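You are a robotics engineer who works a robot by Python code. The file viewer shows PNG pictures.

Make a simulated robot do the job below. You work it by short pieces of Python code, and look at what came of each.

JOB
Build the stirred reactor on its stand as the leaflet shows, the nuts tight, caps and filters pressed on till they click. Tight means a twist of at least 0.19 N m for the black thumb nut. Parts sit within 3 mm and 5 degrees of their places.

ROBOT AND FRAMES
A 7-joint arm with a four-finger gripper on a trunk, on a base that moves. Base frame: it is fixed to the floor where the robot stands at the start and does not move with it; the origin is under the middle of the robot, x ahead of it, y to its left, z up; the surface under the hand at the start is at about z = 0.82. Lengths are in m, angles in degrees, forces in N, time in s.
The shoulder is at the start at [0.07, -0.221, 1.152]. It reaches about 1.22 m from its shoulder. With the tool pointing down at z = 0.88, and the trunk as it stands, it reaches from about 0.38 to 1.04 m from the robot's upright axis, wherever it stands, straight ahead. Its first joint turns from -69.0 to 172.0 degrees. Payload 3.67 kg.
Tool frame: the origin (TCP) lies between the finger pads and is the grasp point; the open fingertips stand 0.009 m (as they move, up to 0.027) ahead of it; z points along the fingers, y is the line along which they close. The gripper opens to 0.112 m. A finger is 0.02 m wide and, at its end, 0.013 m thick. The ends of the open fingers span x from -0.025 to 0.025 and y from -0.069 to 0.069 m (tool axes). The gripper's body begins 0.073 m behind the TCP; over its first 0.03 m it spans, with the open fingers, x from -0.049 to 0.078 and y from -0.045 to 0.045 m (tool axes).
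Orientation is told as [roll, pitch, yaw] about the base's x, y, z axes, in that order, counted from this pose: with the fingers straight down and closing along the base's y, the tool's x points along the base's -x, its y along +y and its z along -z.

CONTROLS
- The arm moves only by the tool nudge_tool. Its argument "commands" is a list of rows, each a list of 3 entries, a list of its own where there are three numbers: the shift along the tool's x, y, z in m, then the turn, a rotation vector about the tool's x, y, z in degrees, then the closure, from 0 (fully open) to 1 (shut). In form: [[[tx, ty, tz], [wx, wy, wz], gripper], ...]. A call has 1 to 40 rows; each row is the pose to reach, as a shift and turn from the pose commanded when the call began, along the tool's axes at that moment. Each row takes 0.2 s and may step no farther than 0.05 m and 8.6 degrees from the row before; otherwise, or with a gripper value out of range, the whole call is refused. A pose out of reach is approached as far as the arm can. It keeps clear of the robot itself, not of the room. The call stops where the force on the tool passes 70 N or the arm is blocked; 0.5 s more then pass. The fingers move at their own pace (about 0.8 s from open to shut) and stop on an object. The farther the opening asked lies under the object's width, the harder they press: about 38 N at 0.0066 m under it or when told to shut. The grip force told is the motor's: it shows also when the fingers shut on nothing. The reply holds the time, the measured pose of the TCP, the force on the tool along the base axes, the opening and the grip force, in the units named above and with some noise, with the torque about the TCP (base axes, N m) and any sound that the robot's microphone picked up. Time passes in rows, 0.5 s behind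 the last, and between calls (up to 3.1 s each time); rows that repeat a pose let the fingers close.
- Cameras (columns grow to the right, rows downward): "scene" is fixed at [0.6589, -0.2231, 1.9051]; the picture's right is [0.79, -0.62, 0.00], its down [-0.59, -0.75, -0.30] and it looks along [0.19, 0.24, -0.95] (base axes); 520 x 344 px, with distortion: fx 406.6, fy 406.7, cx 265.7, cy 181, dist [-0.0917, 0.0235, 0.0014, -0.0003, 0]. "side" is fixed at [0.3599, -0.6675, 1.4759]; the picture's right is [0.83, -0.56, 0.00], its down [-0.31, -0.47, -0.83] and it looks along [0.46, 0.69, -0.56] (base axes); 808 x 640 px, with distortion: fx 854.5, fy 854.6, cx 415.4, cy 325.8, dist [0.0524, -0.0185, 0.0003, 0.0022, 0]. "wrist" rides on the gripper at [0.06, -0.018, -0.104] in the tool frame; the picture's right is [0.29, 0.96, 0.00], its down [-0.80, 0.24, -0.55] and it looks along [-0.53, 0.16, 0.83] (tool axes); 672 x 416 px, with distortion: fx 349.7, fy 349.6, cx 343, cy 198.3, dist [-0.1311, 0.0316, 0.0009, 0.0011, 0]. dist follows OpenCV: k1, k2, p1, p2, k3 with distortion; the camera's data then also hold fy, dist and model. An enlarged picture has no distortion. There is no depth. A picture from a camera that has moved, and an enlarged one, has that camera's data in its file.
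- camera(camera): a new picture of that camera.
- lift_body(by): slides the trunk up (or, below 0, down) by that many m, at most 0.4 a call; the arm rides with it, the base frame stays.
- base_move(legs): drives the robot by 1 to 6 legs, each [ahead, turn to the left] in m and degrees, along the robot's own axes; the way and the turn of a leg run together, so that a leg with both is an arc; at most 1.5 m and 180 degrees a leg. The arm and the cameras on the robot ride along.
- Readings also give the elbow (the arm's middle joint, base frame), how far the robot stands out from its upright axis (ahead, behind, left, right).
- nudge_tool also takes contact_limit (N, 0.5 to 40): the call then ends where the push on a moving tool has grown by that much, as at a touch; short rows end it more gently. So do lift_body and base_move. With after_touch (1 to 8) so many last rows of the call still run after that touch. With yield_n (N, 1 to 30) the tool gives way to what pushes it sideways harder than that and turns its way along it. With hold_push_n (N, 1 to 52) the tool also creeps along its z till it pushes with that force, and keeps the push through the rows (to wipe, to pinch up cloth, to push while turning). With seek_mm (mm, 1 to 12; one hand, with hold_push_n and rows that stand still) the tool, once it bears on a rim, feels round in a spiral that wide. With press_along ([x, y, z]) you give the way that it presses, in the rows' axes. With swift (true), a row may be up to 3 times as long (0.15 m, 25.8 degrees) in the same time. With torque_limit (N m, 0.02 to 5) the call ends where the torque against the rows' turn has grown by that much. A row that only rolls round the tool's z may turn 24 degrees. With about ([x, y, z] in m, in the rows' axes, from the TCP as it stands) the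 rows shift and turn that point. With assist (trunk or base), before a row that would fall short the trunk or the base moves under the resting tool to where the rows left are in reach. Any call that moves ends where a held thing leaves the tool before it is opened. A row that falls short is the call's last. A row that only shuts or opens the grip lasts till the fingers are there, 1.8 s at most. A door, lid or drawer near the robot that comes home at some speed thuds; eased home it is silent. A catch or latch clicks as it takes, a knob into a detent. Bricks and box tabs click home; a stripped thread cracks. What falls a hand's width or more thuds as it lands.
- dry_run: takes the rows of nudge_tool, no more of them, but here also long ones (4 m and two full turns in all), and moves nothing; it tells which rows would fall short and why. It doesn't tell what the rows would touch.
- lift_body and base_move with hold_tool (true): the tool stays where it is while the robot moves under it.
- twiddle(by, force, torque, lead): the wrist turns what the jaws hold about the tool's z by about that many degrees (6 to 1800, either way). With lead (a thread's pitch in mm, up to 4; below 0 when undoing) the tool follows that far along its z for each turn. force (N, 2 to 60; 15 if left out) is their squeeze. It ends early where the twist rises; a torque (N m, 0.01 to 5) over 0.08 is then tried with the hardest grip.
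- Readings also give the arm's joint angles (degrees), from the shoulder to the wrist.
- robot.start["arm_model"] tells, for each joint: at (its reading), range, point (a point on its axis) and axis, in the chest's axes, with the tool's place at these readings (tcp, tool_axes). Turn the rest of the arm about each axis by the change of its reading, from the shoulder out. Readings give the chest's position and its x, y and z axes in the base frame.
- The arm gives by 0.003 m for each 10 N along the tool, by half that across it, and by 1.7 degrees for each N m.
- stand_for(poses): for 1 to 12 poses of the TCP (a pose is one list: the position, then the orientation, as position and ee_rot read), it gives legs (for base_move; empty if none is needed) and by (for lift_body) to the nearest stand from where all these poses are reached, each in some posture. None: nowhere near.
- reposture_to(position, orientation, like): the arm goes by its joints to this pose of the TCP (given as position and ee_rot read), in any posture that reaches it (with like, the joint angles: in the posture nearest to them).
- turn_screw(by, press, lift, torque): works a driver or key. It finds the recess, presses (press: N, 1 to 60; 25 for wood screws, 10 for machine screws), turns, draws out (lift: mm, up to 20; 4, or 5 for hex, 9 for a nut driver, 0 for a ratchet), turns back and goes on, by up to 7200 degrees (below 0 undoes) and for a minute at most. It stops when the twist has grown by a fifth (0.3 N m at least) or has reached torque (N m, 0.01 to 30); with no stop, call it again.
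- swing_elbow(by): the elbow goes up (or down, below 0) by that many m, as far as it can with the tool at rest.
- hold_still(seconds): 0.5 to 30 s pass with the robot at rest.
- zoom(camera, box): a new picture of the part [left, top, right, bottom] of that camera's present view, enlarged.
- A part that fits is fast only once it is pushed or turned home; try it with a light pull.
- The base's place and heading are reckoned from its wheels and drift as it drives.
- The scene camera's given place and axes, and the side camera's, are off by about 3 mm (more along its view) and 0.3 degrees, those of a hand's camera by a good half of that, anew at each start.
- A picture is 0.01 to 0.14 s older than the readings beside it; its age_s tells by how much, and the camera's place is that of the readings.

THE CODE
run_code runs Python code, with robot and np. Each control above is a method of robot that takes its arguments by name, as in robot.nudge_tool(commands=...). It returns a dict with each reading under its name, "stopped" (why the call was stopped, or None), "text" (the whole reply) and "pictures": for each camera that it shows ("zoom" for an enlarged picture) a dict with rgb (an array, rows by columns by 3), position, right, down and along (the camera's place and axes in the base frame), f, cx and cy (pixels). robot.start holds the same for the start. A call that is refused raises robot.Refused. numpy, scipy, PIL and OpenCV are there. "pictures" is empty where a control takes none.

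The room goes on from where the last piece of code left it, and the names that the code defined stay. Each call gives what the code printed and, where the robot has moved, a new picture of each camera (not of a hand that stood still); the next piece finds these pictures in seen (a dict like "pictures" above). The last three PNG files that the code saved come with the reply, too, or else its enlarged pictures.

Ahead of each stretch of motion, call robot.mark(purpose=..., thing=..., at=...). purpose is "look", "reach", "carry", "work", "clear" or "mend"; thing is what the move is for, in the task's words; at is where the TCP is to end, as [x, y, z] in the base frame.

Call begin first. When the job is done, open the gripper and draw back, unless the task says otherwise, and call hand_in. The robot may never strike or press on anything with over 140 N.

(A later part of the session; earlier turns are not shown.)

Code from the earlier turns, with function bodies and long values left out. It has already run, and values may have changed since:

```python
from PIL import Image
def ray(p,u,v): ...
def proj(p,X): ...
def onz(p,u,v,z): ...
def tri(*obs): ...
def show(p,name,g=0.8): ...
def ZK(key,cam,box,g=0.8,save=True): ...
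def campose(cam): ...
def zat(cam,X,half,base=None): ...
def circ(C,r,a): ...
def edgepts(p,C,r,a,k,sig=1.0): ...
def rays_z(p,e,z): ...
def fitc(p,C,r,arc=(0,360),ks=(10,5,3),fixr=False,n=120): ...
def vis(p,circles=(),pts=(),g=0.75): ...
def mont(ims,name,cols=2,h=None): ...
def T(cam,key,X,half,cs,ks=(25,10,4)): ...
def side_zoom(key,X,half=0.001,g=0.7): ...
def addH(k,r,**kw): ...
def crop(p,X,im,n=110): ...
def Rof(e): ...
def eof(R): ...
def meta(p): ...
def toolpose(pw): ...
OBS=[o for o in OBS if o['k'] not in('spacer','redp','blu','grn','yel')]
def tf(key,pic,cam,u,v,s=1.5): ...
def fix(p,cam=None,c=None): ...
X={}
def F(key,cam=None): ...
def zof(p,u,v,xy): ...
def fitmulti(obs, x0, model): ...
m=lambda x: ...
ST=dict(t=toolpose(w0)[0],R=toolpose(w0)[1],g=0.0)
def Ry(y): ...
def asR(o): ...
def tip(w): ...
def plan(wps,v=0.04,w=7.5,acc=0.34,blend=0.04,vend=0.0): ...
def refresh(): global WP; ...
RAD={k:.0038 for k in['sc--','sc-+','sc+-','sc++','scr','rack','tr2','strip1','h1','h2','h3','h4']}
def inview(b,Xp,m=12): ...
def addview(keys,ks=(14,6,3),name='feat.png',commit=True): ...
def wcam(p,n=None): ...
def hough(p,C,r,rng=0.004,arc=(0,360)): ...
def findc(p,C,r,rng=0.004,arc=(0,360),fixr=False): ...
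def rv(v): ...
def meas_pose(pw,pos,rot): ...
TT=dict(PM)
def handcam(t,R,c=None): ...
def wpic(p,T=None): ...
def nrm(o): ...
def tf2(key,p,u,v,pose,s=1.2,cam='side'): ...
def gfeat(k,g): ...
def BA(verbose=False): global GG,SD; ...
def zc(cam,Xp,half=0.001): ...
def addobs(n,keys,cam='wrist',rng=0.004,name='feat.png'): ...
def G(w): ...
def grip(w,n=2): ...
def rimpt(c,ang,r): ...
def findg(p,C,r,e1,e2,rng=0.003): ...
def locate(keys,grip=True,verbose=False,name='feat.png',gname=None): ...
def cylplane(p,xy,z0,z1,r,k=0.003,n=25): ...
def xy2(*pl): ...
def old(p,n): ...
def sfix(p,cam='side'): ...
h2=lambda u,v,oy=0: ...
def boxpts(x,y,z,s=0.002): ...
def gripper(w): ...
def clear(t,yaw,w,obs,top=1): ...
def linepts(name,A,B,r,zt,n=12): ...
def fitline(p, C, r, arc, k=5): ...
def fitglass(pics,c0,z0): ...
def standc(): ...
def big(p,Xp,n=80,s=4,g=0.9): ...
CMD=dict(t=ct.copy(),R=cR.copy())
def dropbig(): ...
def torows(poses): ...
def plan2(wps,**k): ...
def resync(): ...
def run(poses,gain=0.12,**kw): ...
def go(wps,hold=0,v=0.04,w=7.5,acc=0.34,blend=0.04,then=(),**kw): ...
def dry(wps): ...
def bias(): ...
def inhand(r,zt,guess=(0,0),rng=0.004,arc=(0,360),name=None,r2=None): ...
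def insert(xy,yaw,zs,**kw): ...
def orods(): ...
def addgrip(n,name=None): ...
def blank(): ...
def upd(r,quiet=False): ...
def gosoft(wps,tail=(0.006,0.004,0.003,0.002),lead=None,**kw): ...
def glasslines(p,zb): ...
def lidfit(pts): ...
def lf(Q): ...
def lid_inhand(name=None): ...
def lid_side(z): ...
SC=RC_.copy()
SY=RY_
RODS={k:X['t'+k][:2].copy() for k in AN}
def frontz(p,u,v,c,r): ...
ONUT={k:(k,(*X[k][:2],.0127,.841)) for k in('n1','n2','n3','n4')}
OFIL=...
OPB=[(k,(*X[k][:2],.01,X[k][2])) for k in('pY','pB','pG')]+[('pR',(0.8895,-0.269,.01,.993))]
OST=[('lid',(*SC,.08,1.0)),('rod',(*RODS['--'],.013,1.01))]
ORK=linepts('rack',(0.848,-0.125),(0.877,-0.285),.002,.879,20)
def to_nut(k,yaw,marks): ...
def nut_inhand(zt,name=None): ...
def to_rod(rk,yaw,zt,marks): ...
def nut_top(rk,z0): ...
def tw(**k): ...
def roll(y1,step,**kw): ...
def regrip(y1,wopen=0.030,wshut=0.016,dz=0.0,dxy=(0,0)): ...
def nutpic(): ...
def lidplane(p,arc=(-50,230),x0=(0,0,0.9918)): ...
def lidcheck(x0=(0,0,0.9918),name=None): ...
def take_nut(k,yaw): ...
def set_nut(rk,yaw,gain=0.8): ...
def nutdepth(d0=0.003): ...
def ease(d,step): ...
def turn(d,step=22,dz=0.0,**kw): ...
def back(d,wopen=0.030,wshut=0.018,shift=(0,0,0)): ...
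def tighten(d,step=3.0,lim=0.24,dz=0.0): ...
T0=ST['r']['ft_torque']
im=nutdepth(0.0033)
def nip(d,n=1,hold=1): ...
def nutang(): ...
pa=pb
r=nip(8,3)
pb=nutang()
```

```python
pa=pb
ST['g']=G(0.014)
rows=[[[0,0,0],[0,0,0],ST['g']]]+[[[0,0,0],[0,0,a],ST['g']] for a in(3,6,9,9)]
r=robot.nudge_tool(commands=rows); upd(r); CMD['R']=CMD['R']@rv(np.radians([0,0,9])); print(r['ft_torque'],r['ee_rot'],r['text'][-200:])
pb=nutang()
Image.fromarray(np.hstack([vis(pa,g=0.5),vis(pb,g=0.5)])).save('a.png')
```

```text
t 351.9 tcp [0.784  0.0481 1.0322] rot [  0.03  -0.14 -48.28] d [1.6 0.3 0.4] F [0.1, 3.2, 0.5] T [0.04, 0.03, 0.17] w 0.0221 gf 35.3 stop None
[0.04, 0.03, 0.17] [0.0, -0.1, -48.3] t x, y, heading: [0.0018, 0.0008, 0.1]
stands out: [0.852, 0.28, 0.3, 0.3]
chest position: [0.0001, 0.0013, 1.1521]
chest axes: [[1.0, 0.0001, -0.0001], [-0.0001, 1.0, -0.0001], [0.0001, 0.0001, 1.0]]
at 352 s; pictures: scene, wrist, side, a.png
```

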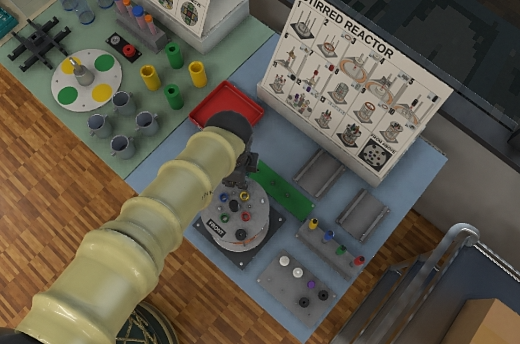

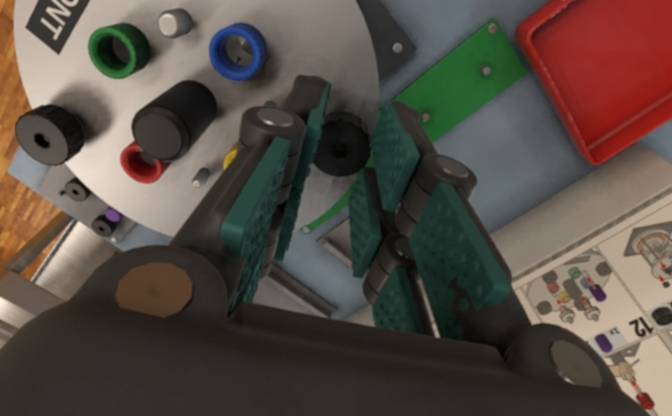

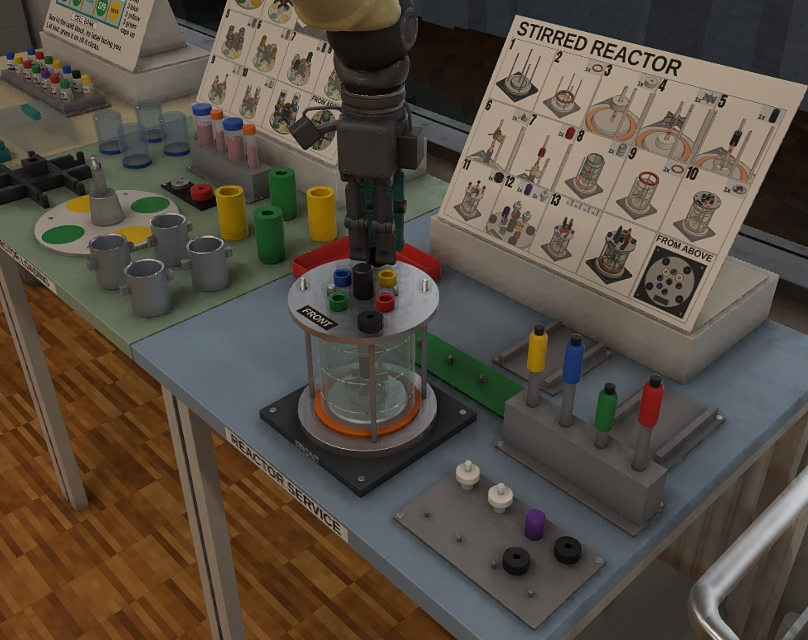

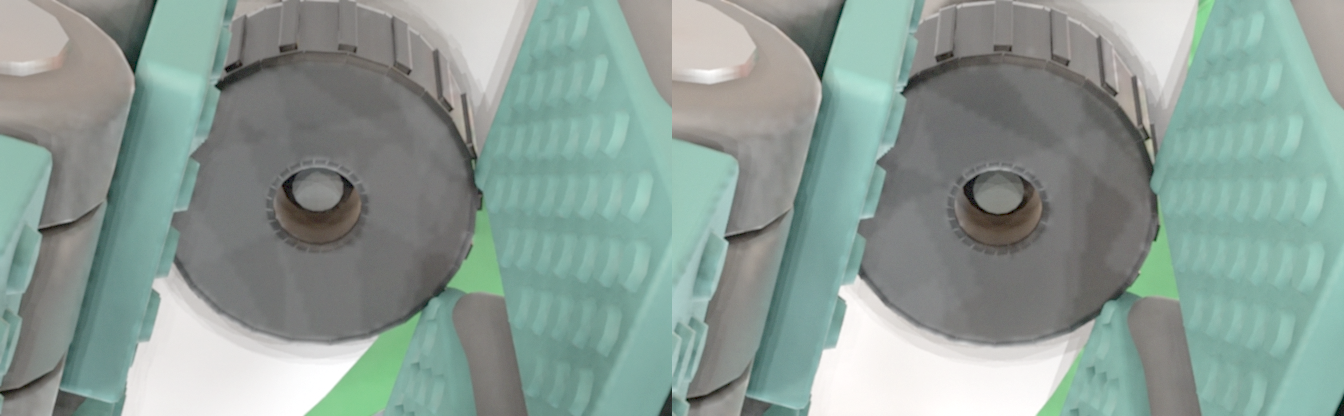

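```python
r=robot.hold_still(seconds=0.5); upd(r); print(r['text'])
p=zc('side',np.r_[RODS['++'],1.008],0.02); Image.fromarray(vis(p,g=0.5)).save('a.png')
im=nutdepth(0.0033)
```

```text
t 352.4 tcp [0.784  0.0481 1.0322] rot [  0.04  -0.08 -48.38] d [1.6 0.4 0.4] F [-0.5, 3.2, 0.4] T [0.21, 0.0, 0.1] w 0.0221 gf 35.3 stop None
    ['mean force: [-0.75, 3.08, 0.34]']
time: 352.4
position: [0.7832, 0.0479, 1.032]
ee_rot: [0.0, 0.0, -48.4]
contact_force: [-0.5, 3.2, 0.4]
mean force: [-0.75, 3.08, 0.34]
ft_torque: [0.21, 0.0, 0.1]
width: 0.0221
grip_force: 35.3
joint angles: [139.1, -6.7, 23.4, 88.3, -13.2, -52.1, 78.7]
elbow: [0.4335, -0.1463, 1.5188]
trunk travel left (down, up): [-0.601, 0.239]
robot x, y, heading: [0.0018, 0.0008, 0.1]
stands out: [0.852, 0.28, 0.3, 0.3]
chest position: [0.0002, 0.0014, 1.1521]
chest axes: [[1.0, 0.0002, -0.0001], [-0.0002, 1.0, -0.0001], [0.0001, 0.0001, 1.0]]
rod tip below nut top mm 3.22 fit 3.92 0.022 | grip depth mm 1.69 tips z by nut 1.0057
at 352 s; pictures: scene, wrist, side, a.png
```

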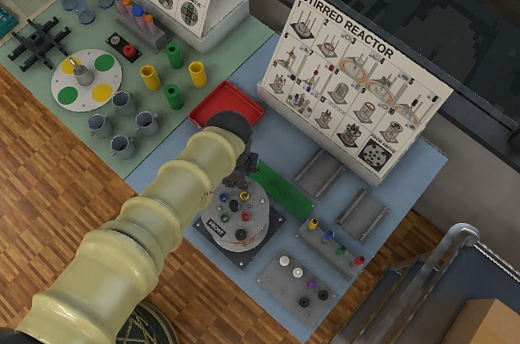

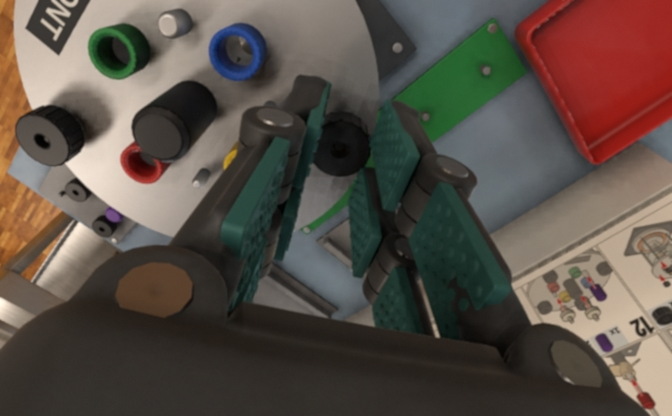

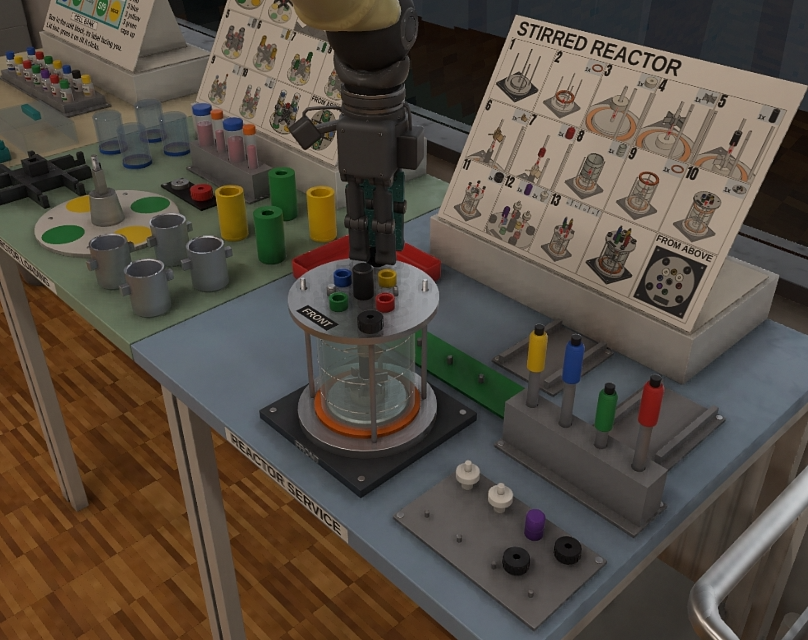

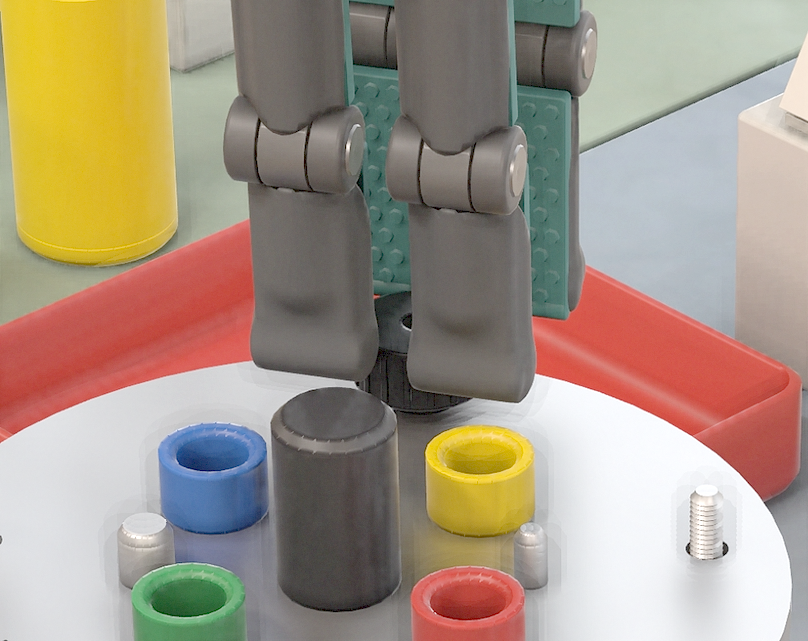

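```python
print({k:np.round(v,4) for k,v in X.items()}); print(RAD)
print(OFIL,OPB,OST,ORK,ONUT)
blank()
```

```text
{'h2': array([0.6532, 0.1565, 0.8386]), 'h3': array([0.7596, 0.1763, 0.8386]), 'h4': array([0.7269, 0.2639, 0.8386]), 'n1': array([ 0.7228, -0.1728,  0.8409]), 'n2': array([ 0.7351, -0.2199,  0.8409]), 'n3': array([ 0.7403, -0.2664,  0.8409]), 'n4': array([ 0.7896, -0.2833,  0.841 ]), 'pB': array([ 0.8722, -0.1805,  0.9919]), 'pG': array([ 0.8809, -0.2246,  0.9565]), 'pY': array([ 0.8647, -0.1363,  0.9816]), 'prop': array([ 0.887 , -0.02  ,  0.8407]), 'rack': array([ 0.8375, -0.122 ,  0.8258]), 'rush': array([0.8673, 0.0862, 0.8406]), 'sc+-': array([ 0.8285, -0.0615,  0.8327]), 'sc-+': array([0.6464, 0.0634, 0.8326]), 'sc--': array([ 0.675 , -0.0901,  0.8326]), 'scr': array([ 0.6851, -0.1504,  0.8258]), 'strip1': array([ 0.9237, -0.0857,  0.8255]), 'tr2': array([ 1.0763, -0.225 ,  0.8258]), 'white': array([0.8553, 0.1503, 0.8387]), 'sc++': array([-14.5895,  -4.9084,  35.1804]), 'strip0': array([0.8272, 0.1695, 0.8258]), 't++': array([0.7837, 0.0483, 1.0042]), 't+-': array([ 0.7975, -0.0264,  1.0042]), 't-+': array([0.6903, 0.0475, 1.0042]), 'h1': array([0.6523, 0.2499, 0.8386]), 't--': array([ 0.71  , -0.0591,  1.0042])}
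{'sc--': 0.0038, 'sc-+': 0.0038, 'sc+-': 0.0038, 'sc++': 0.0038, 'scr': 0.0038, 'rack': 0.0038, 'tr2': 0.0038, 'strip1': 0.0038, 'h1': 0.0038, 'h2': 0.0038, 'h3': 0.0038, 'h4': 0.0038, 'n1': 0.0034, 'n2': 0.0034, 'n3': 0.0034, 'n4': 0.0034, 'white': 0.02, 'rush': 0.009, 'prop': 0.009, 'pY': 0.0052, 'pB': 0.0052, 'pG': 0.0052, 'strip0': 0.0038, 't--': 0.0019, 't-+': 0.0019, 't+-': 0.0019, 't++': 0.0019, 'spacer': 0.008}
[('f1', (np.float64(0.7664995155866402), np.float64(-0.15406632054876107), 0.012, 0.848)), ('f2', (np.float64(0.7746507012775047), np.float64(-0.19801814749400382), 0.012, 0.848)), ('f1tip', (np.float64(0.7664995155866402), np.float64(-0.15406632054876107), 0.004, 0.858)), ('f2tip', (np.float64(0.7746507012775047), np.float64(-0.19801814749400382), 0.004, 0.858)), ('pur', (np.float64(0.7821367305059841), np.float64(-0.24292159608304636), 0.009, 0.851))] [('pY', (np.float64(0.8647703631539118), np.float64(-0.1361918763247356), 0.01, np.float64(0.9817137619203682))), ('pB', (np.float64(0.8723985373256583), np.float64(-0.18045339523158876), 0.01, np.float64(0.991979832964822))), ('pG', (np.float64(0.8810951089209778), np.float64(-0.2245503545665449), 0.01, np.float64(0.9565854338840015))), ('pR', (0.8895, -0.269, 0.01, 0.993))] [('lid', (np.float64(0.7375517301440891), np.float64(0.0012938934074209181), 0.08, 1.0)), ('rod', (np.float64(0.7101555298870132), np.float64(-0.05887126497603674), 0.013, 1.01))] [('rack', (np.float64(0.848), np.float64(-0.125), 0.002, 0.879)), ('rack', (np.float64(0.8495263157894737), np.float64(-0.13342105263157894), 0.002, 0.879)), ('rack', (np.float64(0.8510526315789474), np.float64(-0.14184210526315788), 0.002, 0.879)), ('rack', (np.float64(0.852578947368421), np.float64(-0.15026315789473685), 0.002, 0.879)), ('rack', (np.float64(0.8541052631578947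), np.float64(-0.1586842105263158), 0.002, 0.879)), ('rack', (np.float64(0.8556315789473684), np.float64(-0.16710526315789473), 0.002, 0.879)), ('rack', (np.float64(0.8571578947368421), np.float64(-0.17552631578947367), 0.002, 0.879)), ('rack', (np.float64(0.8586842105263158), np.float64(-0.1839473684210526), 0.002, 0.879)), ('rack', (np.float64(0.8602105263157894), np.float64(-0.19236842105263158), 0.002, 0.879)), ('rack', (np.float64(0.8617368421052631), np.float64(-0.20078947368421052), 0.002, 0.879)), ('rack', (np.float64(0.8632631578947368), np.float64(-0.20921052631578946), 0.002, 0.879)), ('rack', (np.float64(0.8647894736842106), np.float64(-0.2176315789473684), 0.002, 0.879)), ('rack', (np.float64(0.8663157894736842), np.float64(-0.22605263157894734), 0.002, 0.879)), ('rack', (np.float64(0.8678421052631579), np.float64(-0.23447368421052628), 0.002, 0.879)), ('rack', (np.float64(0.8693684210526316), np.float64(-0.24289473684210522), 0.002, 0.879)), ('rack', (np.float64(0.8708947368421053), np.float64(-0.25131578947368416), 0.002, 0.879)), ('rack', (np.float64(0.872421052631579), np.float64(-0.25973684210526315), 0.002, 0.879)), ('rack', (np.float64(0.8739473684210526), np.float64(-0.26815789473684204), 0.002, 0.879)), ('rack', (np.float64(0.8754736842105263), np.float64(-0.27657894736842104), 0.002, 0.879)), ('rack', (np.float64(0.877), np.float64(-0.285), 0.002, 0.879))] {'n1': ('n1', (np.float64(0.7230018112592466), np.float64(-0.17278965347565195), 0.0127, 0.841)), 'n2': ('n2', (np.float64(0.7353173167551481), np.float64(-0.2198358985348993), 0.0127, 0.841)), 'n3': ('n3', (np.float64(0.74055690230173), np.float64(-0.2663560791808396), 0.0127, 0.841)), 'n4': ('n4', (np.float64(0.7898751135327247), np.float64(-0.283273765244323), 0.0127, 0.841))}
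at 352 s; pictures: none.png
```

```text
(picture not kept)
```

```python
try:
    import collections
    d=collections.defaultdict(list)
    for o in OBS: d[o[0]].append(o[1] if isinstance(o[1],str) else o[2])
    for k in list(d)[-8:]: print(k,np.round(TT[k][0],3),np.round(eof(TT[k][1])[2]),d[k])
except Exception as e: print(e)
blank()
```

```text
0
at 352 s; pictures: none.png
```

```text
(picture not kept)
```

```python
robot.mark(purpose='clear',thing='black thumb nut',at=[*RODS['++'],1.078])
grip(0.031,1)
to_nut('n3',5,['n3','n4','scr','sc--','rack','pG','pB'])
```

```text
t 353.0 tcp [0.7841 0.0477 1.0323] rot [  0.09  -0.02 -48.37] d [ 0.  -0.1 -0.6] F [0.4, -0.7, 0.0] T [0.02, -0.02, 0.0] w 0.0309 gf 0.0 stop None
    ['mean force: [-0.12, 1.3, 0.09]']
t 357.6 tcp [ 0.7412 -0.2683  0.8769] rot [-0.23 -0.06  5.11] d [-0.8 -1.   0.3] F [0.7, -0.1, -0.2] T [-0.01, 0.02, -0.04] w 0.0309 gf 0.0 stop None
    err [ 0.9 -1.9 -2.1] [-0.22 -0.08  0.11]
n3 [-0.65 -0.27  0.  ] 6.7 0.014 True | n4 [ 2.51 -1.06  0.  ] 6.8 0.089 False | scr [-0.42 -0.68  0.  ] 7.6 0.037 True | rack [5.84 1.23 0.  ] 8.0 0.13 False | 
side screws 3 [ 1.5 -5.3]
cost 103.2 n 296 wrist [ 1.7922 -0.3659  0.6712] [-0.2163 -0.1004 -0.0798] sd [0.09 0.36 0.54]
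plate screw [ 0.8375 -0.122   0.8257] pose errs {32: [np.float64(0.4), np.float64(-0.6), np.float64(0.4)], 33: [np.float64(-0.5), np.float64(0.0), np.float64(0.6)], 34: [np.float64(-0.6), np.float64(0.3), np.float64(-1.0)], 35: [np.float64(0.4), np.float64(0.2), np.float64(0.5)]}
tool [ 0.7416 -0.2681  0.8774] [-0.24 -0.06  5.1 ]
bias [ 1.1732 -1.5578 -1.3566] nut in tool [ 1.2093  2.0111 36.492 ]
at 358 s; pictures: scene, wrist, side, 746_zoom.png, 747_zoom.png, 748_zoom.png
```

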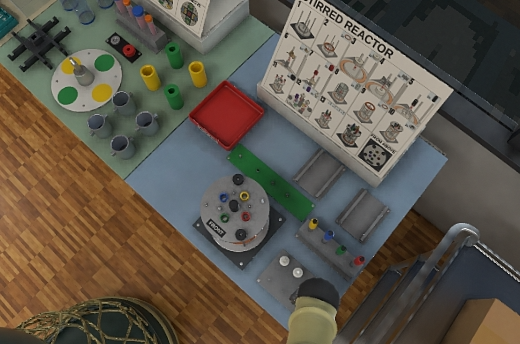

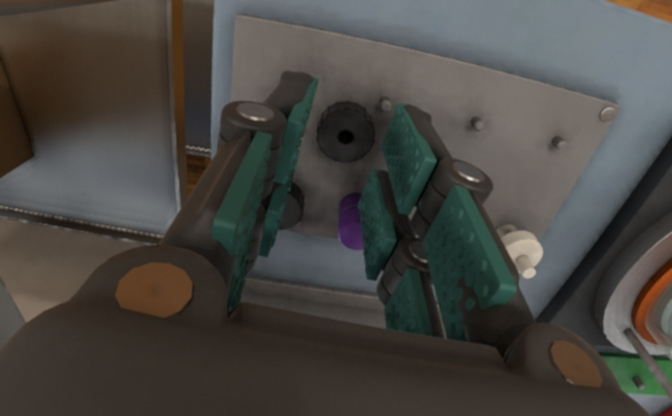

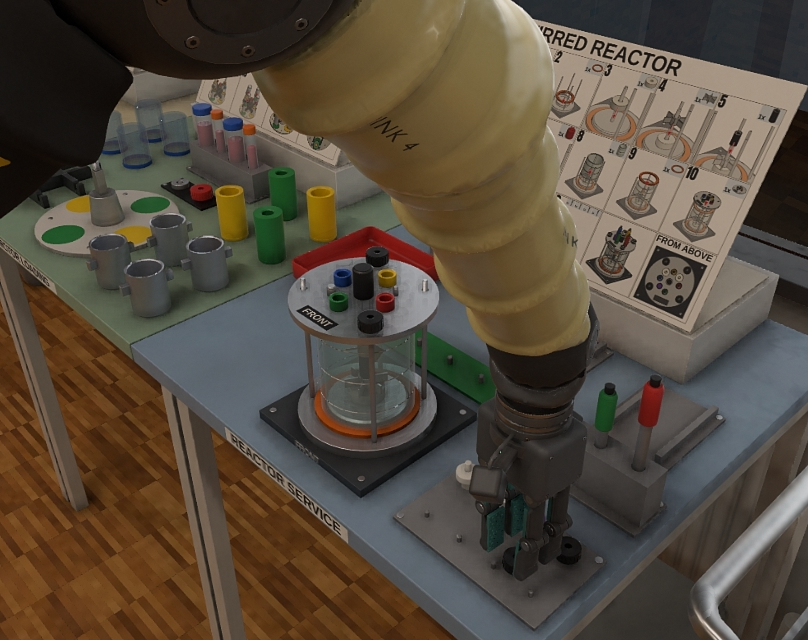

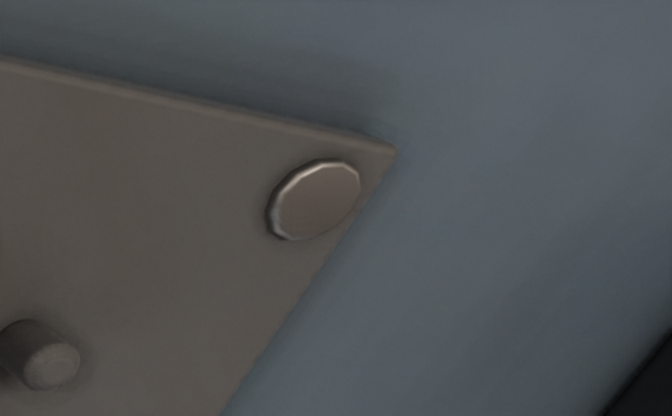

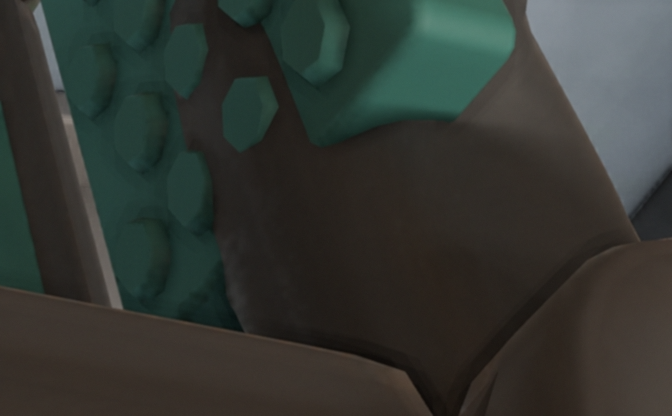

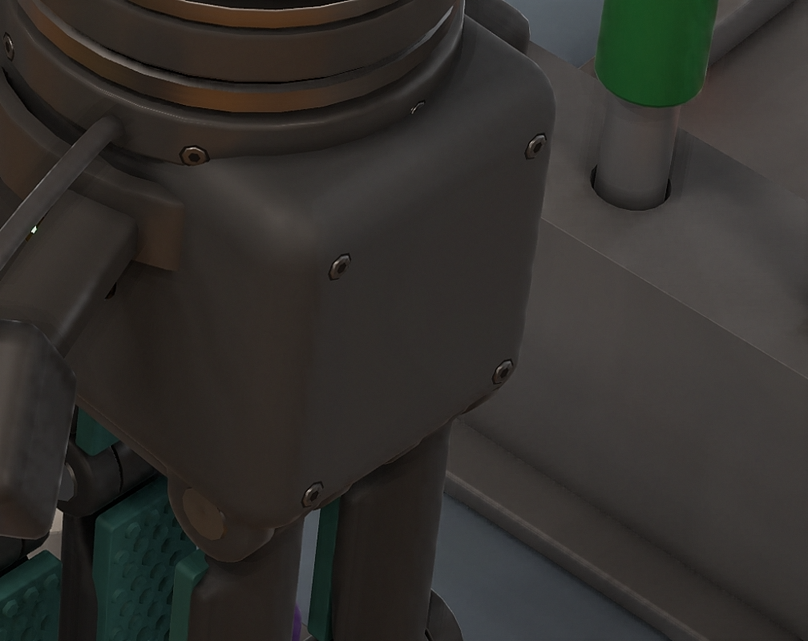

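```python
zt=take_nut('n3',5); print(zt)
Image.fromarray(nutpic()).save('a.png')
```

```text
t 360.0 tcp [ 0.7402 -0.2658  0.8627] rot [-0.15  0.02  5.12] d [-0.  -0.   1.1] F [-0.6, 0.2, -0.1] T [0.02, 0.0, 0.01] w 0.0224 gf 22.2 stop None
    ['mean force: [-0.02, 0.32, 0.23]']
    err [-0.1  0.6 -0.3] [-0.15  0.01  0.12]
nut top in tool [-0.02 -0.06 22.61] hole 6.76 0.016
0.022613538474471756
at 360 s; pictures: scene, wrist, side, a.png
```

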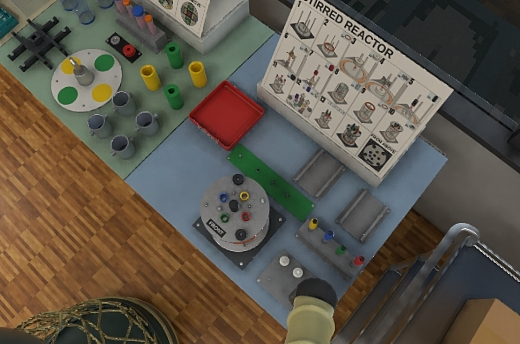

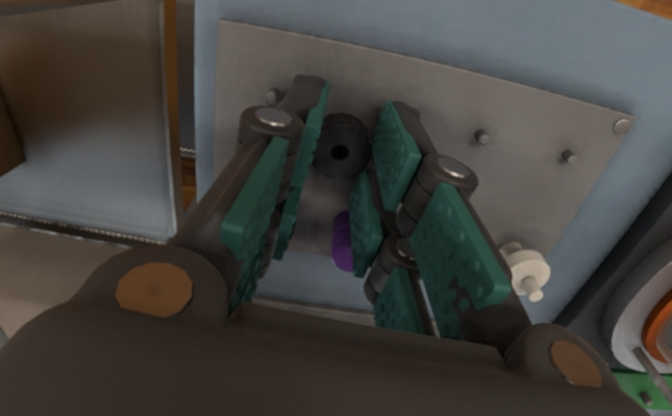

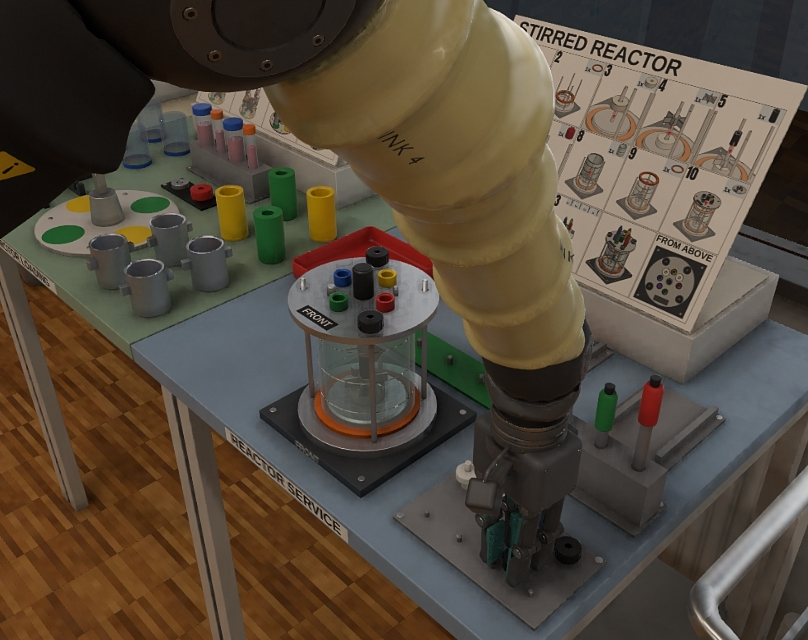

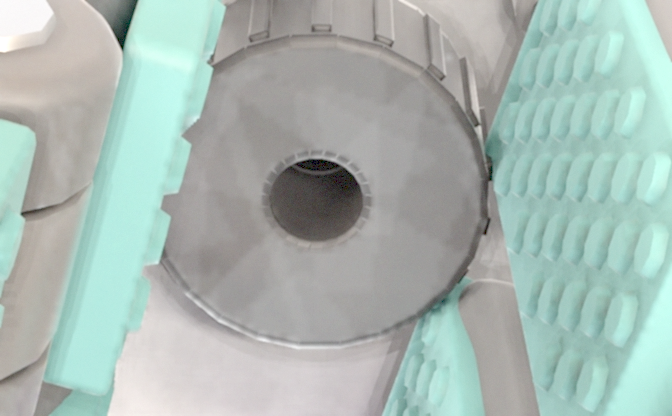

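```python
to_rod('-+',100,zt,['t+-','sc-+','strip0'])
```

```text
t 364.9 tcp [0.6901 0.0453 1.0502] rot [ -0.    -0.47 100.13] d [1.5 0.4 1. ] F [-0.9, 0.2, 0.3] T [-0.02, 0.01, 0.0] w 0.0224 gf 21.9 stop None
    err [-0.3 -2.2  1.4] [0.46 0.08 0.13]
sc-+ [0.72 4.17 0.  ] 7.6 0.108 False | strip0 [-0.07 -0.2   0.  ] 7.7 0.036 True | 
side screws 4 [-0.8  0.3]
cost 103.5 n 301 wrist [ 1.7952 -0.3669  0.67  ] [-0.2158 -0.1022 -0.0816] sd [0.09 0.36 0.54]
plate screw [ 0.8375 -0.122   0.8257] pose errs {33: [np.float64(-0.5), np.float64(0.0), np.float64(0.6)], 34: [np.float64(-0.6), np.float64(0.3), np.float64(-1.0)], 35: [np.float64(0.4), np.float64(0.2), np.float64(0.5)], 36: [np.float64(-0.0), np.float64(0.1), np.float64(-0.1)]}
tool [0.69   0.0454 1.0501] [ -0.02  -0.47 100.13]
bias [-0.2925 -1.8159  1.1384] off [-0.3692 -1.7697  7.3037]
at 365 s; pictures: scene, wrist, side, a.png
```

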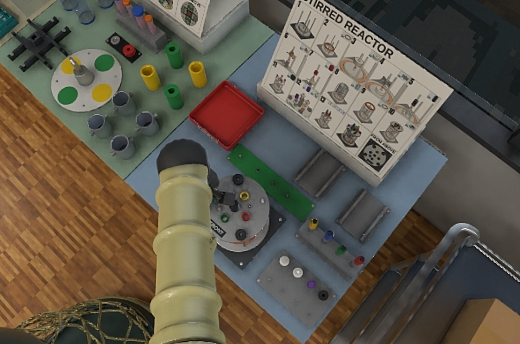

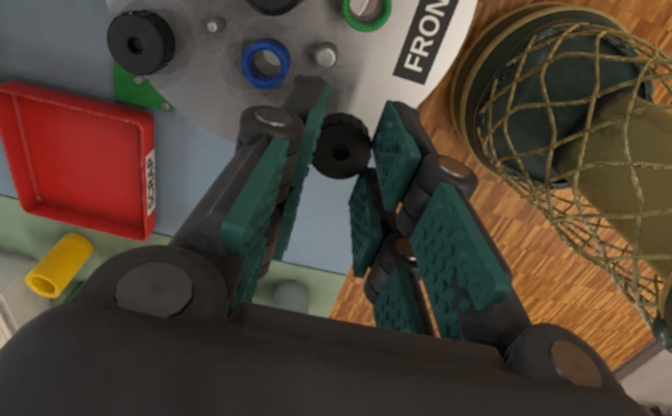

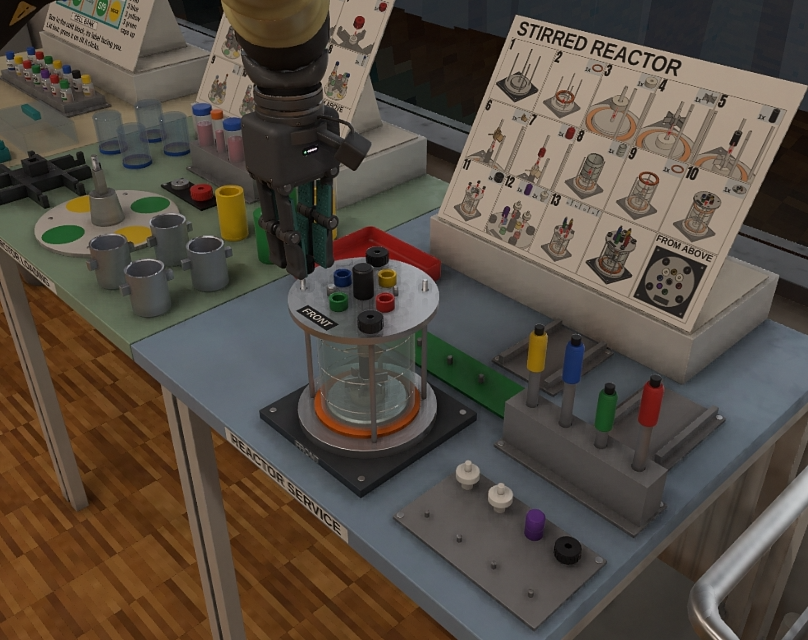

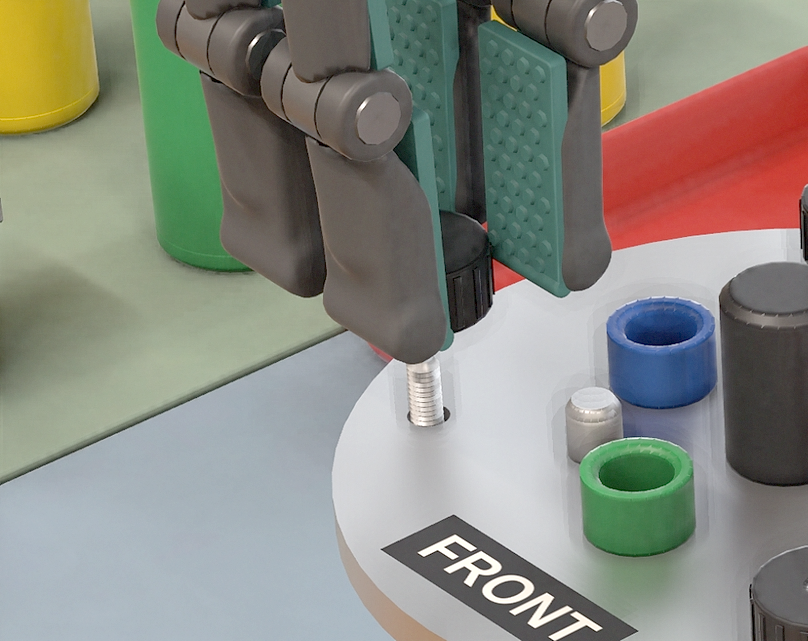

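```python
r=set_nut('-+',100); print(r['text'][:300])
im=nutdepth(0.006); Image.fromarray(im).save('a.png')
```

```text
t 366.6 tcp [0.6904 0.0489 1.0411] rot [ -0.    -0.43 100.12] d [ 0.2 -1.7 -0.4] F [0.4, -0.4, 0.7] T [0.03, 0.01, 0.02] w 0.0224 gf 22.2 stop stopped in row 6: the force on the tool changed by as much as was asked; the commanded pose now lies on the row's line, as far along as the tool got
    ["stopped in row 6: the force on the tool changed by as much as was asked; the commanded pose now lies on the row's line, as far along as the tool got"]
time: 366.6
position: [0.6903, 0.0497, 1.0413]
ee_rot: [0.0, -0.5, 100.2]
contact_force: [0.4, -0.4, 0.7]
ft_torque: [0.03, 0.01, 0.02]
width: 0.0224
grip_force: 22.2
joint angles: [132.0, 14.0, 49.7, 102.2, -50.0, -60.5, -37.7]
elbow: [0.4652, -0.3192, 1.4769]
joints allow a turn about the tool's z
rod tip below nut top mm 6.89 fit 3.72 0.061 | grip depth mm 2.47 tips z by nut 1.0086
at 367 s; pictures: scene, wrist, side, a.png
```

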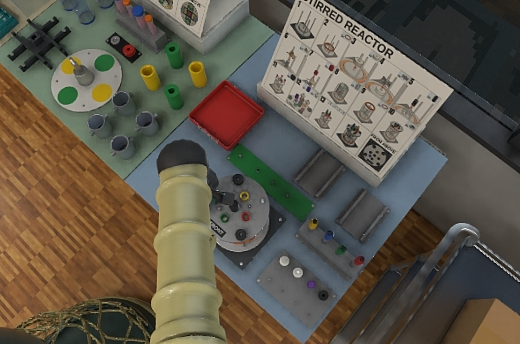

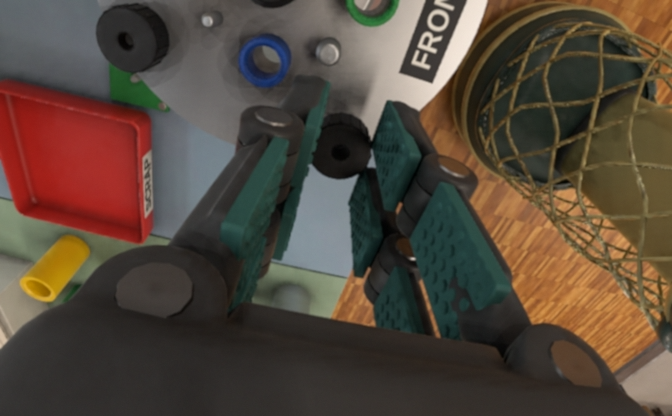

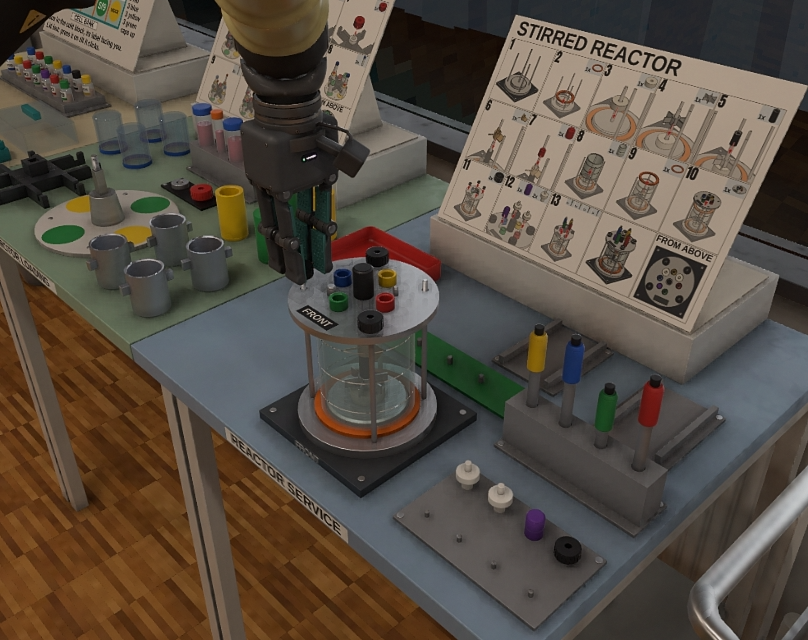

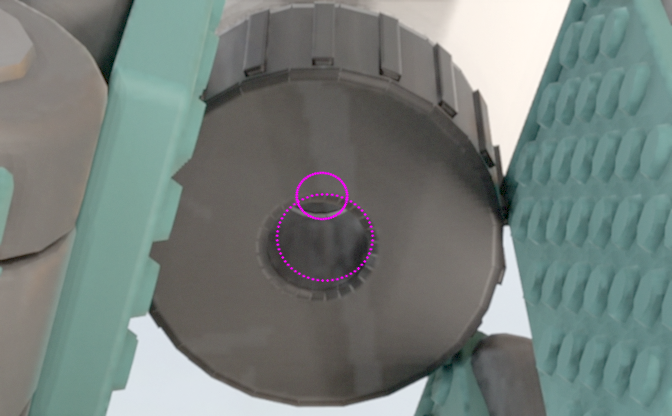

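```python
n=locate(['strip0'],name=None); c=RODS['-+']
print('bias',bias()*1000,'off',(ST['t']+ST['R']@[0,0,zt+0.016]-np.r_[c,1.0042])*1000, CMD['t'], eof(CMD['R']))
print(nut_inhand(0.0226))
p=zc('side',np.r_[c,1.012],0.01); Image.fromarray(vis(p,g=0.6)).save('a.png')
```

```text
strip0 [ 0.06 -0.84  0.  ] 7.7 0.012 True | 
side screws 4 [-3.3 -3.4]
cost 104.7 n 306 wrist [ 1.7959 -0.3716  0.687 ] [-0.2175 -0.1028 -0.0839] sd [0.09 0.36 0.54]
plate screw [ 0.8375 -0.122   0.8257] pose errs {34: [np.float64(-0.6), np.float64(0.3), np.float64(-1.0)], 35: [np.float64(0.4), np.float64(0.2), np.float64(0.5)], 36: [np.float64(-0.0), np.float64(0.1), np.float64(-0.1)], 37: [np.float64(-0.3), np.float64(0.5), np.float64(0.4)]}
tool [0.6901 0.0493 1.0415] [ -0.01  -0.43 100.12]
bias [-0.2539  0.4687  0.4327] off [-0.2582  2.0943 -1.2974] [0.6904 0.0489 1.0411] [  0.   0. 100.]
nut top in tool [-0.01 -0.03 22.69] hole 6.8 0.047
0.02269476152568395
at 367 s; pictures: a.png
```

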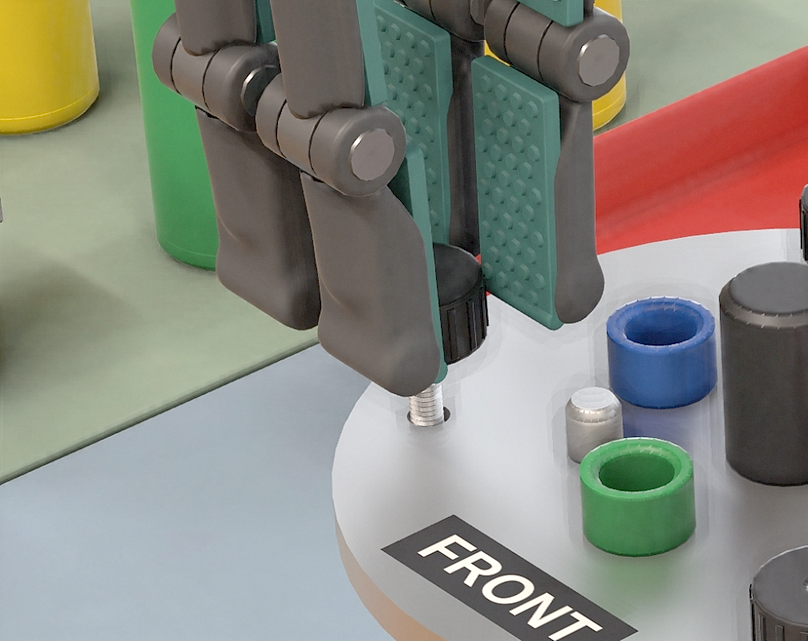

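```python
xy=CMD['t'][:2]+[0.0002,-0.0020]
r=insert(xy,100,[1.0418,1.0412,1.040,1.0385,1.037,1.0355,1.034,1.033,1.032,1.031,1.030,1.029],contact_limit=4)
n=locate(['strip0'],name=None)
print('bias',bias()*1000,'off',(ST['t']+ST['R']@[0,0,zt+0.016]-np.r_[c,1.0042])*1000)
im=nutdepth(0.006); Image.fromarray(im).save('a.png')
```

```text
t 369.4 tcp [0.6901 0.0483 1.0326] rot [ -0.07  -0.11 100.01] d [ 0.8 -1.2 -1. ] F [2.8, -0.8, 0.6] T [-0.04, -0.06, 0.0] w 0.0224 gf 22.1 stop stopped in row 12: the force on the tool changed by as much as was asked; the commanded pose now lies on the row's line, as far along as the tool got
    ["stopped in row 12: the force on the tool changed by as much as was asked; the commanded pose now lies on the row's line, as far along as the tool got"]
strip0 [0.37 0.05 0.  ] 7.9 0.2 False | 
side screws 4 [0.6 2.2]
cost 105.2 n 310 wrist [ 1.7977 -0.3715  0.6835] [-0.2168 -0.1034 -0.0829] sd [0.09 0.36 0.54]
plate screw [ 0.8375 -0.122   0.8257] pose errs {35: [np.float64(0.4), np.float64(0.2), np.float64(0.5)], 36: [np.float64(-0.0), np.float64(0.1), np.float64(-0.1)], 37: [np.float64(-0.3), np.float64(0.5), np.float64(0.4)], 38: [np.float64(-0.0), np.float64(-0.2), np.float64(-0.3)]}
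tool [0.6901 0.0481 1.0323] [ -0.08  -0.11 100.01]
bias [ 0.4164 -0.1655 -0.2922] off [ -0.1893   0.6775 -10.5054]
rod tip below nut top mm 5.97 fit 3.67 0.055 | grip depth mm 3.37 tips z by nut 1.0068
at 369 s; pictures: scene, wrist, side, a.png
```

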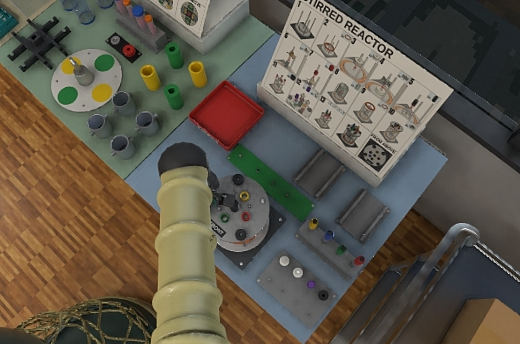

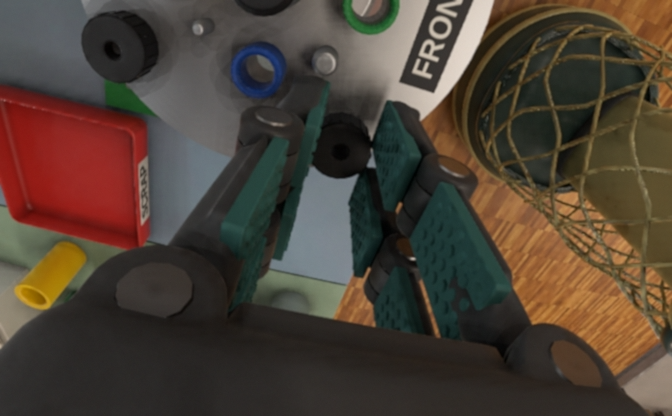

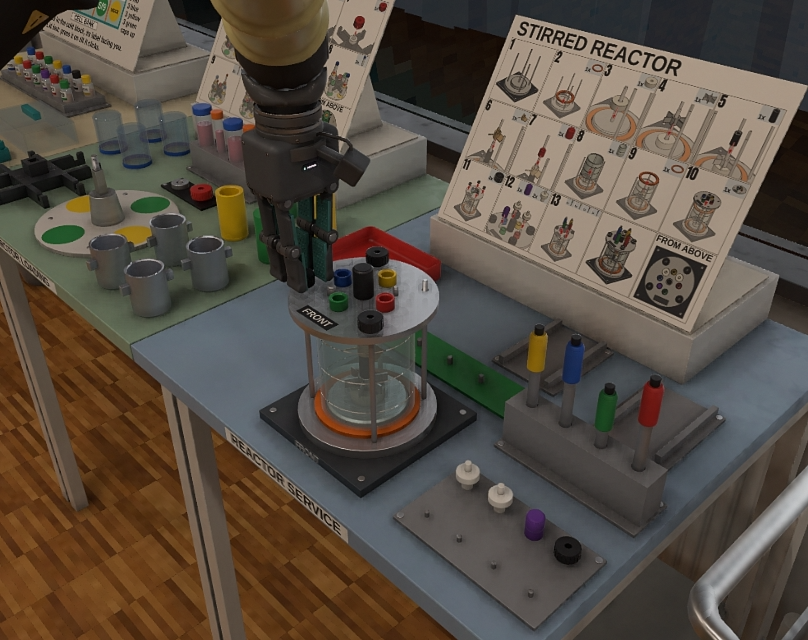

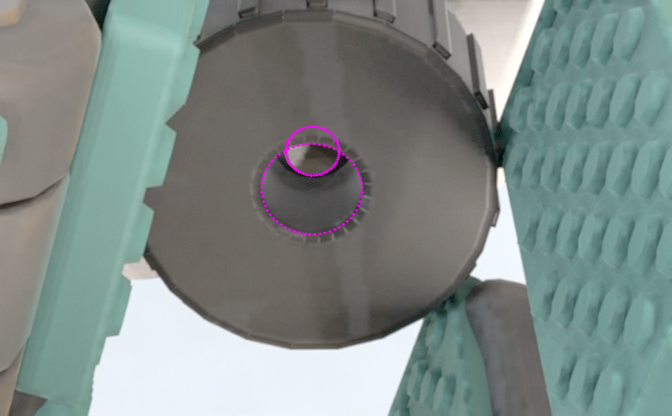

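```python
robot.mark(purpose='work',thing='black thumb nut',at=[*RODS['-+'],1.032])
CMD['t']=ST['t'].copy()
d=turn(186,dz=0.0002,torque_limit=0.15); nutdepth(0.0055)
back(270,shift=(0,-0.0003,0.0003)); d=turn(270,dz=0.0003,torque_limit=0.15)
im=nutdepth(0.0047); Image.fromarray(im).save('a.png')
def fit(a): return rimpt(np.r_[SC[:2],0],SY+a,0.034)[:2]
OLID=[('yel',(*fit(0),0.010,1.004)),('blu',(*fit(90),0.010,1.004)),('grn',(*fit(180),0.010,1.004)),('red',(*fit(-90),0.010,1.004)),('b+',(*fit(45),0.003,1.002)),('b-',(*fit(-45),0.003,1.002)),('nip',(*fit(135),0.005,1.0025)),('knob',(*SC[:2],0.011,1.0255))]
for rk in RODS:
    print(rk,[(y,clear(np.r_[RODS[rk],1.026],y,0.0222,OLID)[0][0],clear(np.r_[RODS[rk],1.026],y,0.028,OLID)[0][0]) for y in range(-90,91,10)])
```

```text
t 371.8 tcp [0.6903 0.0467 1.0321] rot [  0.16  -0.05 -85.73] d [-0.1 -0.2  0.6] F [3.2, -4.1, -2.3] T [-0.07, -0.09, 0.04] w 0.0224 gf 21.6 stop None
rod tip below nut top mm 5.39 fit 3.63 0.048 | grip depth mm 3.47 tips z by nut 1.0061
t 376.3 tcp [0.6902 0.0467 1.032 ] rot [  -0.07    0.18 -175.61] d [ 0.6 -0.5  0.5] F [-0.9, 1.4, -0.5] T [0.03, 0.01, 0.02] w 0.0224 gf 21.8 stop None
    ['mean force: [-0.2, 0.63, 0.35]']
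t 379.5 tcp [0.6899 0.0468 1.0315] rot [  0.03   0.07 -86.11] d [-0.9 -0.3  0.2] F [1.2, -2.9, 0.0] T [-0.02, -0.16, 0.05] w 0.0224 gf 21.1 stop None
rod tip below nut top mm 4.82 fit 3.78 0.053 | grip depth mm 3.63 tips z by nut 1.0054
-- [(-90, np.float64(-0.3), np.float64(-3.1)), (-80, np.float64(3.7), np.float64(0.8)), (-70, np.float64(6.7), np.float64(3.8)), (-60, np.float64(8.4), np.float64(5.5)), (-50, np.float64(9.2), np.float64(6.4)), (-40, np.float64(8.0), np.float64(5.1)), (-30, np.float64(5.9), np.float64(3.0)), (-20, np.float64(2.5), np.float64(-0.4)), (-10, np.float64(-1.2), np.float64(-3.8)), (0, np.float64(-1.0), np.float64(-1.4)), (10, np.float64(2.8), np.float64(2.8)), (20, np.float64(5.8), np.float64(5.8)), (30, np.float64(8.1), np.float64(9.1)), (40, np.float64(10.5), np.float64(8.9)), (50, np.float64(7.3), np.float64(7.5)), (60, np.float64(5.0), np.float64(5.0)), (70, np.float64(1.6), np.float64(1.6)), (80, np.float64(-1.6), np.float64(-2.7)), (90, np.float64(-0.3), np.float64(-3.1))]
-+ [(-90, np.float64(-3.0), np.float64(-3.0)), (-80, np.float64(-0.1), np.float64(-0.1)), (-70, np.float64(0.1), np.float64(-2.8)), (-60, np.float64(-1.8), np.float64(-3.1)), (-50, np.float64(1.1), np.float64(1.1)), (-40, np.float64(2.5), np.float64(4.0)), (-30, np.float64(0.1), np.float64(0.1)), (-20, np.float64(-2.7), np.float64(-2.8)), (-10, np.float64(-3.1), np.float64(-3.3)), (0, np.float64(-2.1), np.float64(-3.3)), (10, np.float64(0.8), np.float64(-2.1)), (20, np.float64(-0.7), np.float64(-0.9)), (30, np.float64(-1.5), np.float64(-3.9)), (40, np.float64(2.0), np.float64(-0.9)), (50, np.float64(2.9), np.float64(0.1)), (60, np.float64(1.0), np.float64(-1.9)), (70, np.float64(-1.9), np.float64(-3.3)), (80, np.float64(-3.1), np.float64(-3.3)), (90, np.float64(-3.0), np.float64(-3.0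))]
+- [(-90, np.float64(-1.1), np.float64(-1.5)), (-80, np.float64(2.6), np.float64(0.3)), (-70, np.float64(0.4), np.float64(-2.3)), (-60, np.float64(-2.6), np.float64(-2.8)), (-50, np.float64(-1.2), np.float64(-1.1)), (-40, np.float64(1.8), np.float64(1.8)), (-30, np.float64(4.1), np.float64(4.9)), (-20, np.float64(1.6), np.float64(1.6)), (-10, np.float64(-1.7), np.float64(-2.7)), (0, np.float64(-0.5), np.float64(-3.3)), (10, np.float64(2.3), np.float64(0.6)), (20, np.float64(-0.5), np.float64(-0.5)), (30, np.float64(-2.6), np.float64(-2.8)), (40, np.float64(-0.3), np.float64(-2.5)), (50, np.float64(2.7), np.float64(-0.2)), (60, np.float64(4.7), np.float64(1.8)), (70, np.float64(2.5), np.float64(-0.4)), (80, np.float64(-1.3), np.float64(-3.9)), (90, np.float64(-1.1), np.float64(-1.5))]
++ [(-90, np.float64(-0.1), np.float64(-2.8)), (-80, np.float64(2.8), np.float64(-0.1)), (-70, np.float64(-0.8), np.float64(-1.0)), (-60, np.float64(-1.6), np.float64(-4.0)), (-50, np.float64(2.0), np.float64(-0.9)), (-40, np.float64(4.9), np.float64(2.0)), (-30, np.float64(2.9), np.float64(0.0)), (-20, np.float64(0.0), np.float64(-2.8)), (-10, np.float64(-2.5), np.float64(-2.4)), (0, np.float64(-1.0), np.float64(-1.0)), (10, np.float64(1.9), np.float64(1.0)), (20, np.float64(-0.1), np.float64(-2.9)), (30, np.float64(-1.9), np.float64(-3.2)), (40, np.float64(1.1), np.float64(1.1)), (50, np.float64(4.4), np.float64(4.5)), (60, np.float64(2.0), np.float64(2.0)), (70, np.float64(-0.8), np.float64(-0.9)), (80, np.float64(-2.5), np.float64(-2.4)), (90, np.float64(-0.1), np.float64(-2.8))]
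at 379 s; pictures: scene, wrist, side, a.png
```

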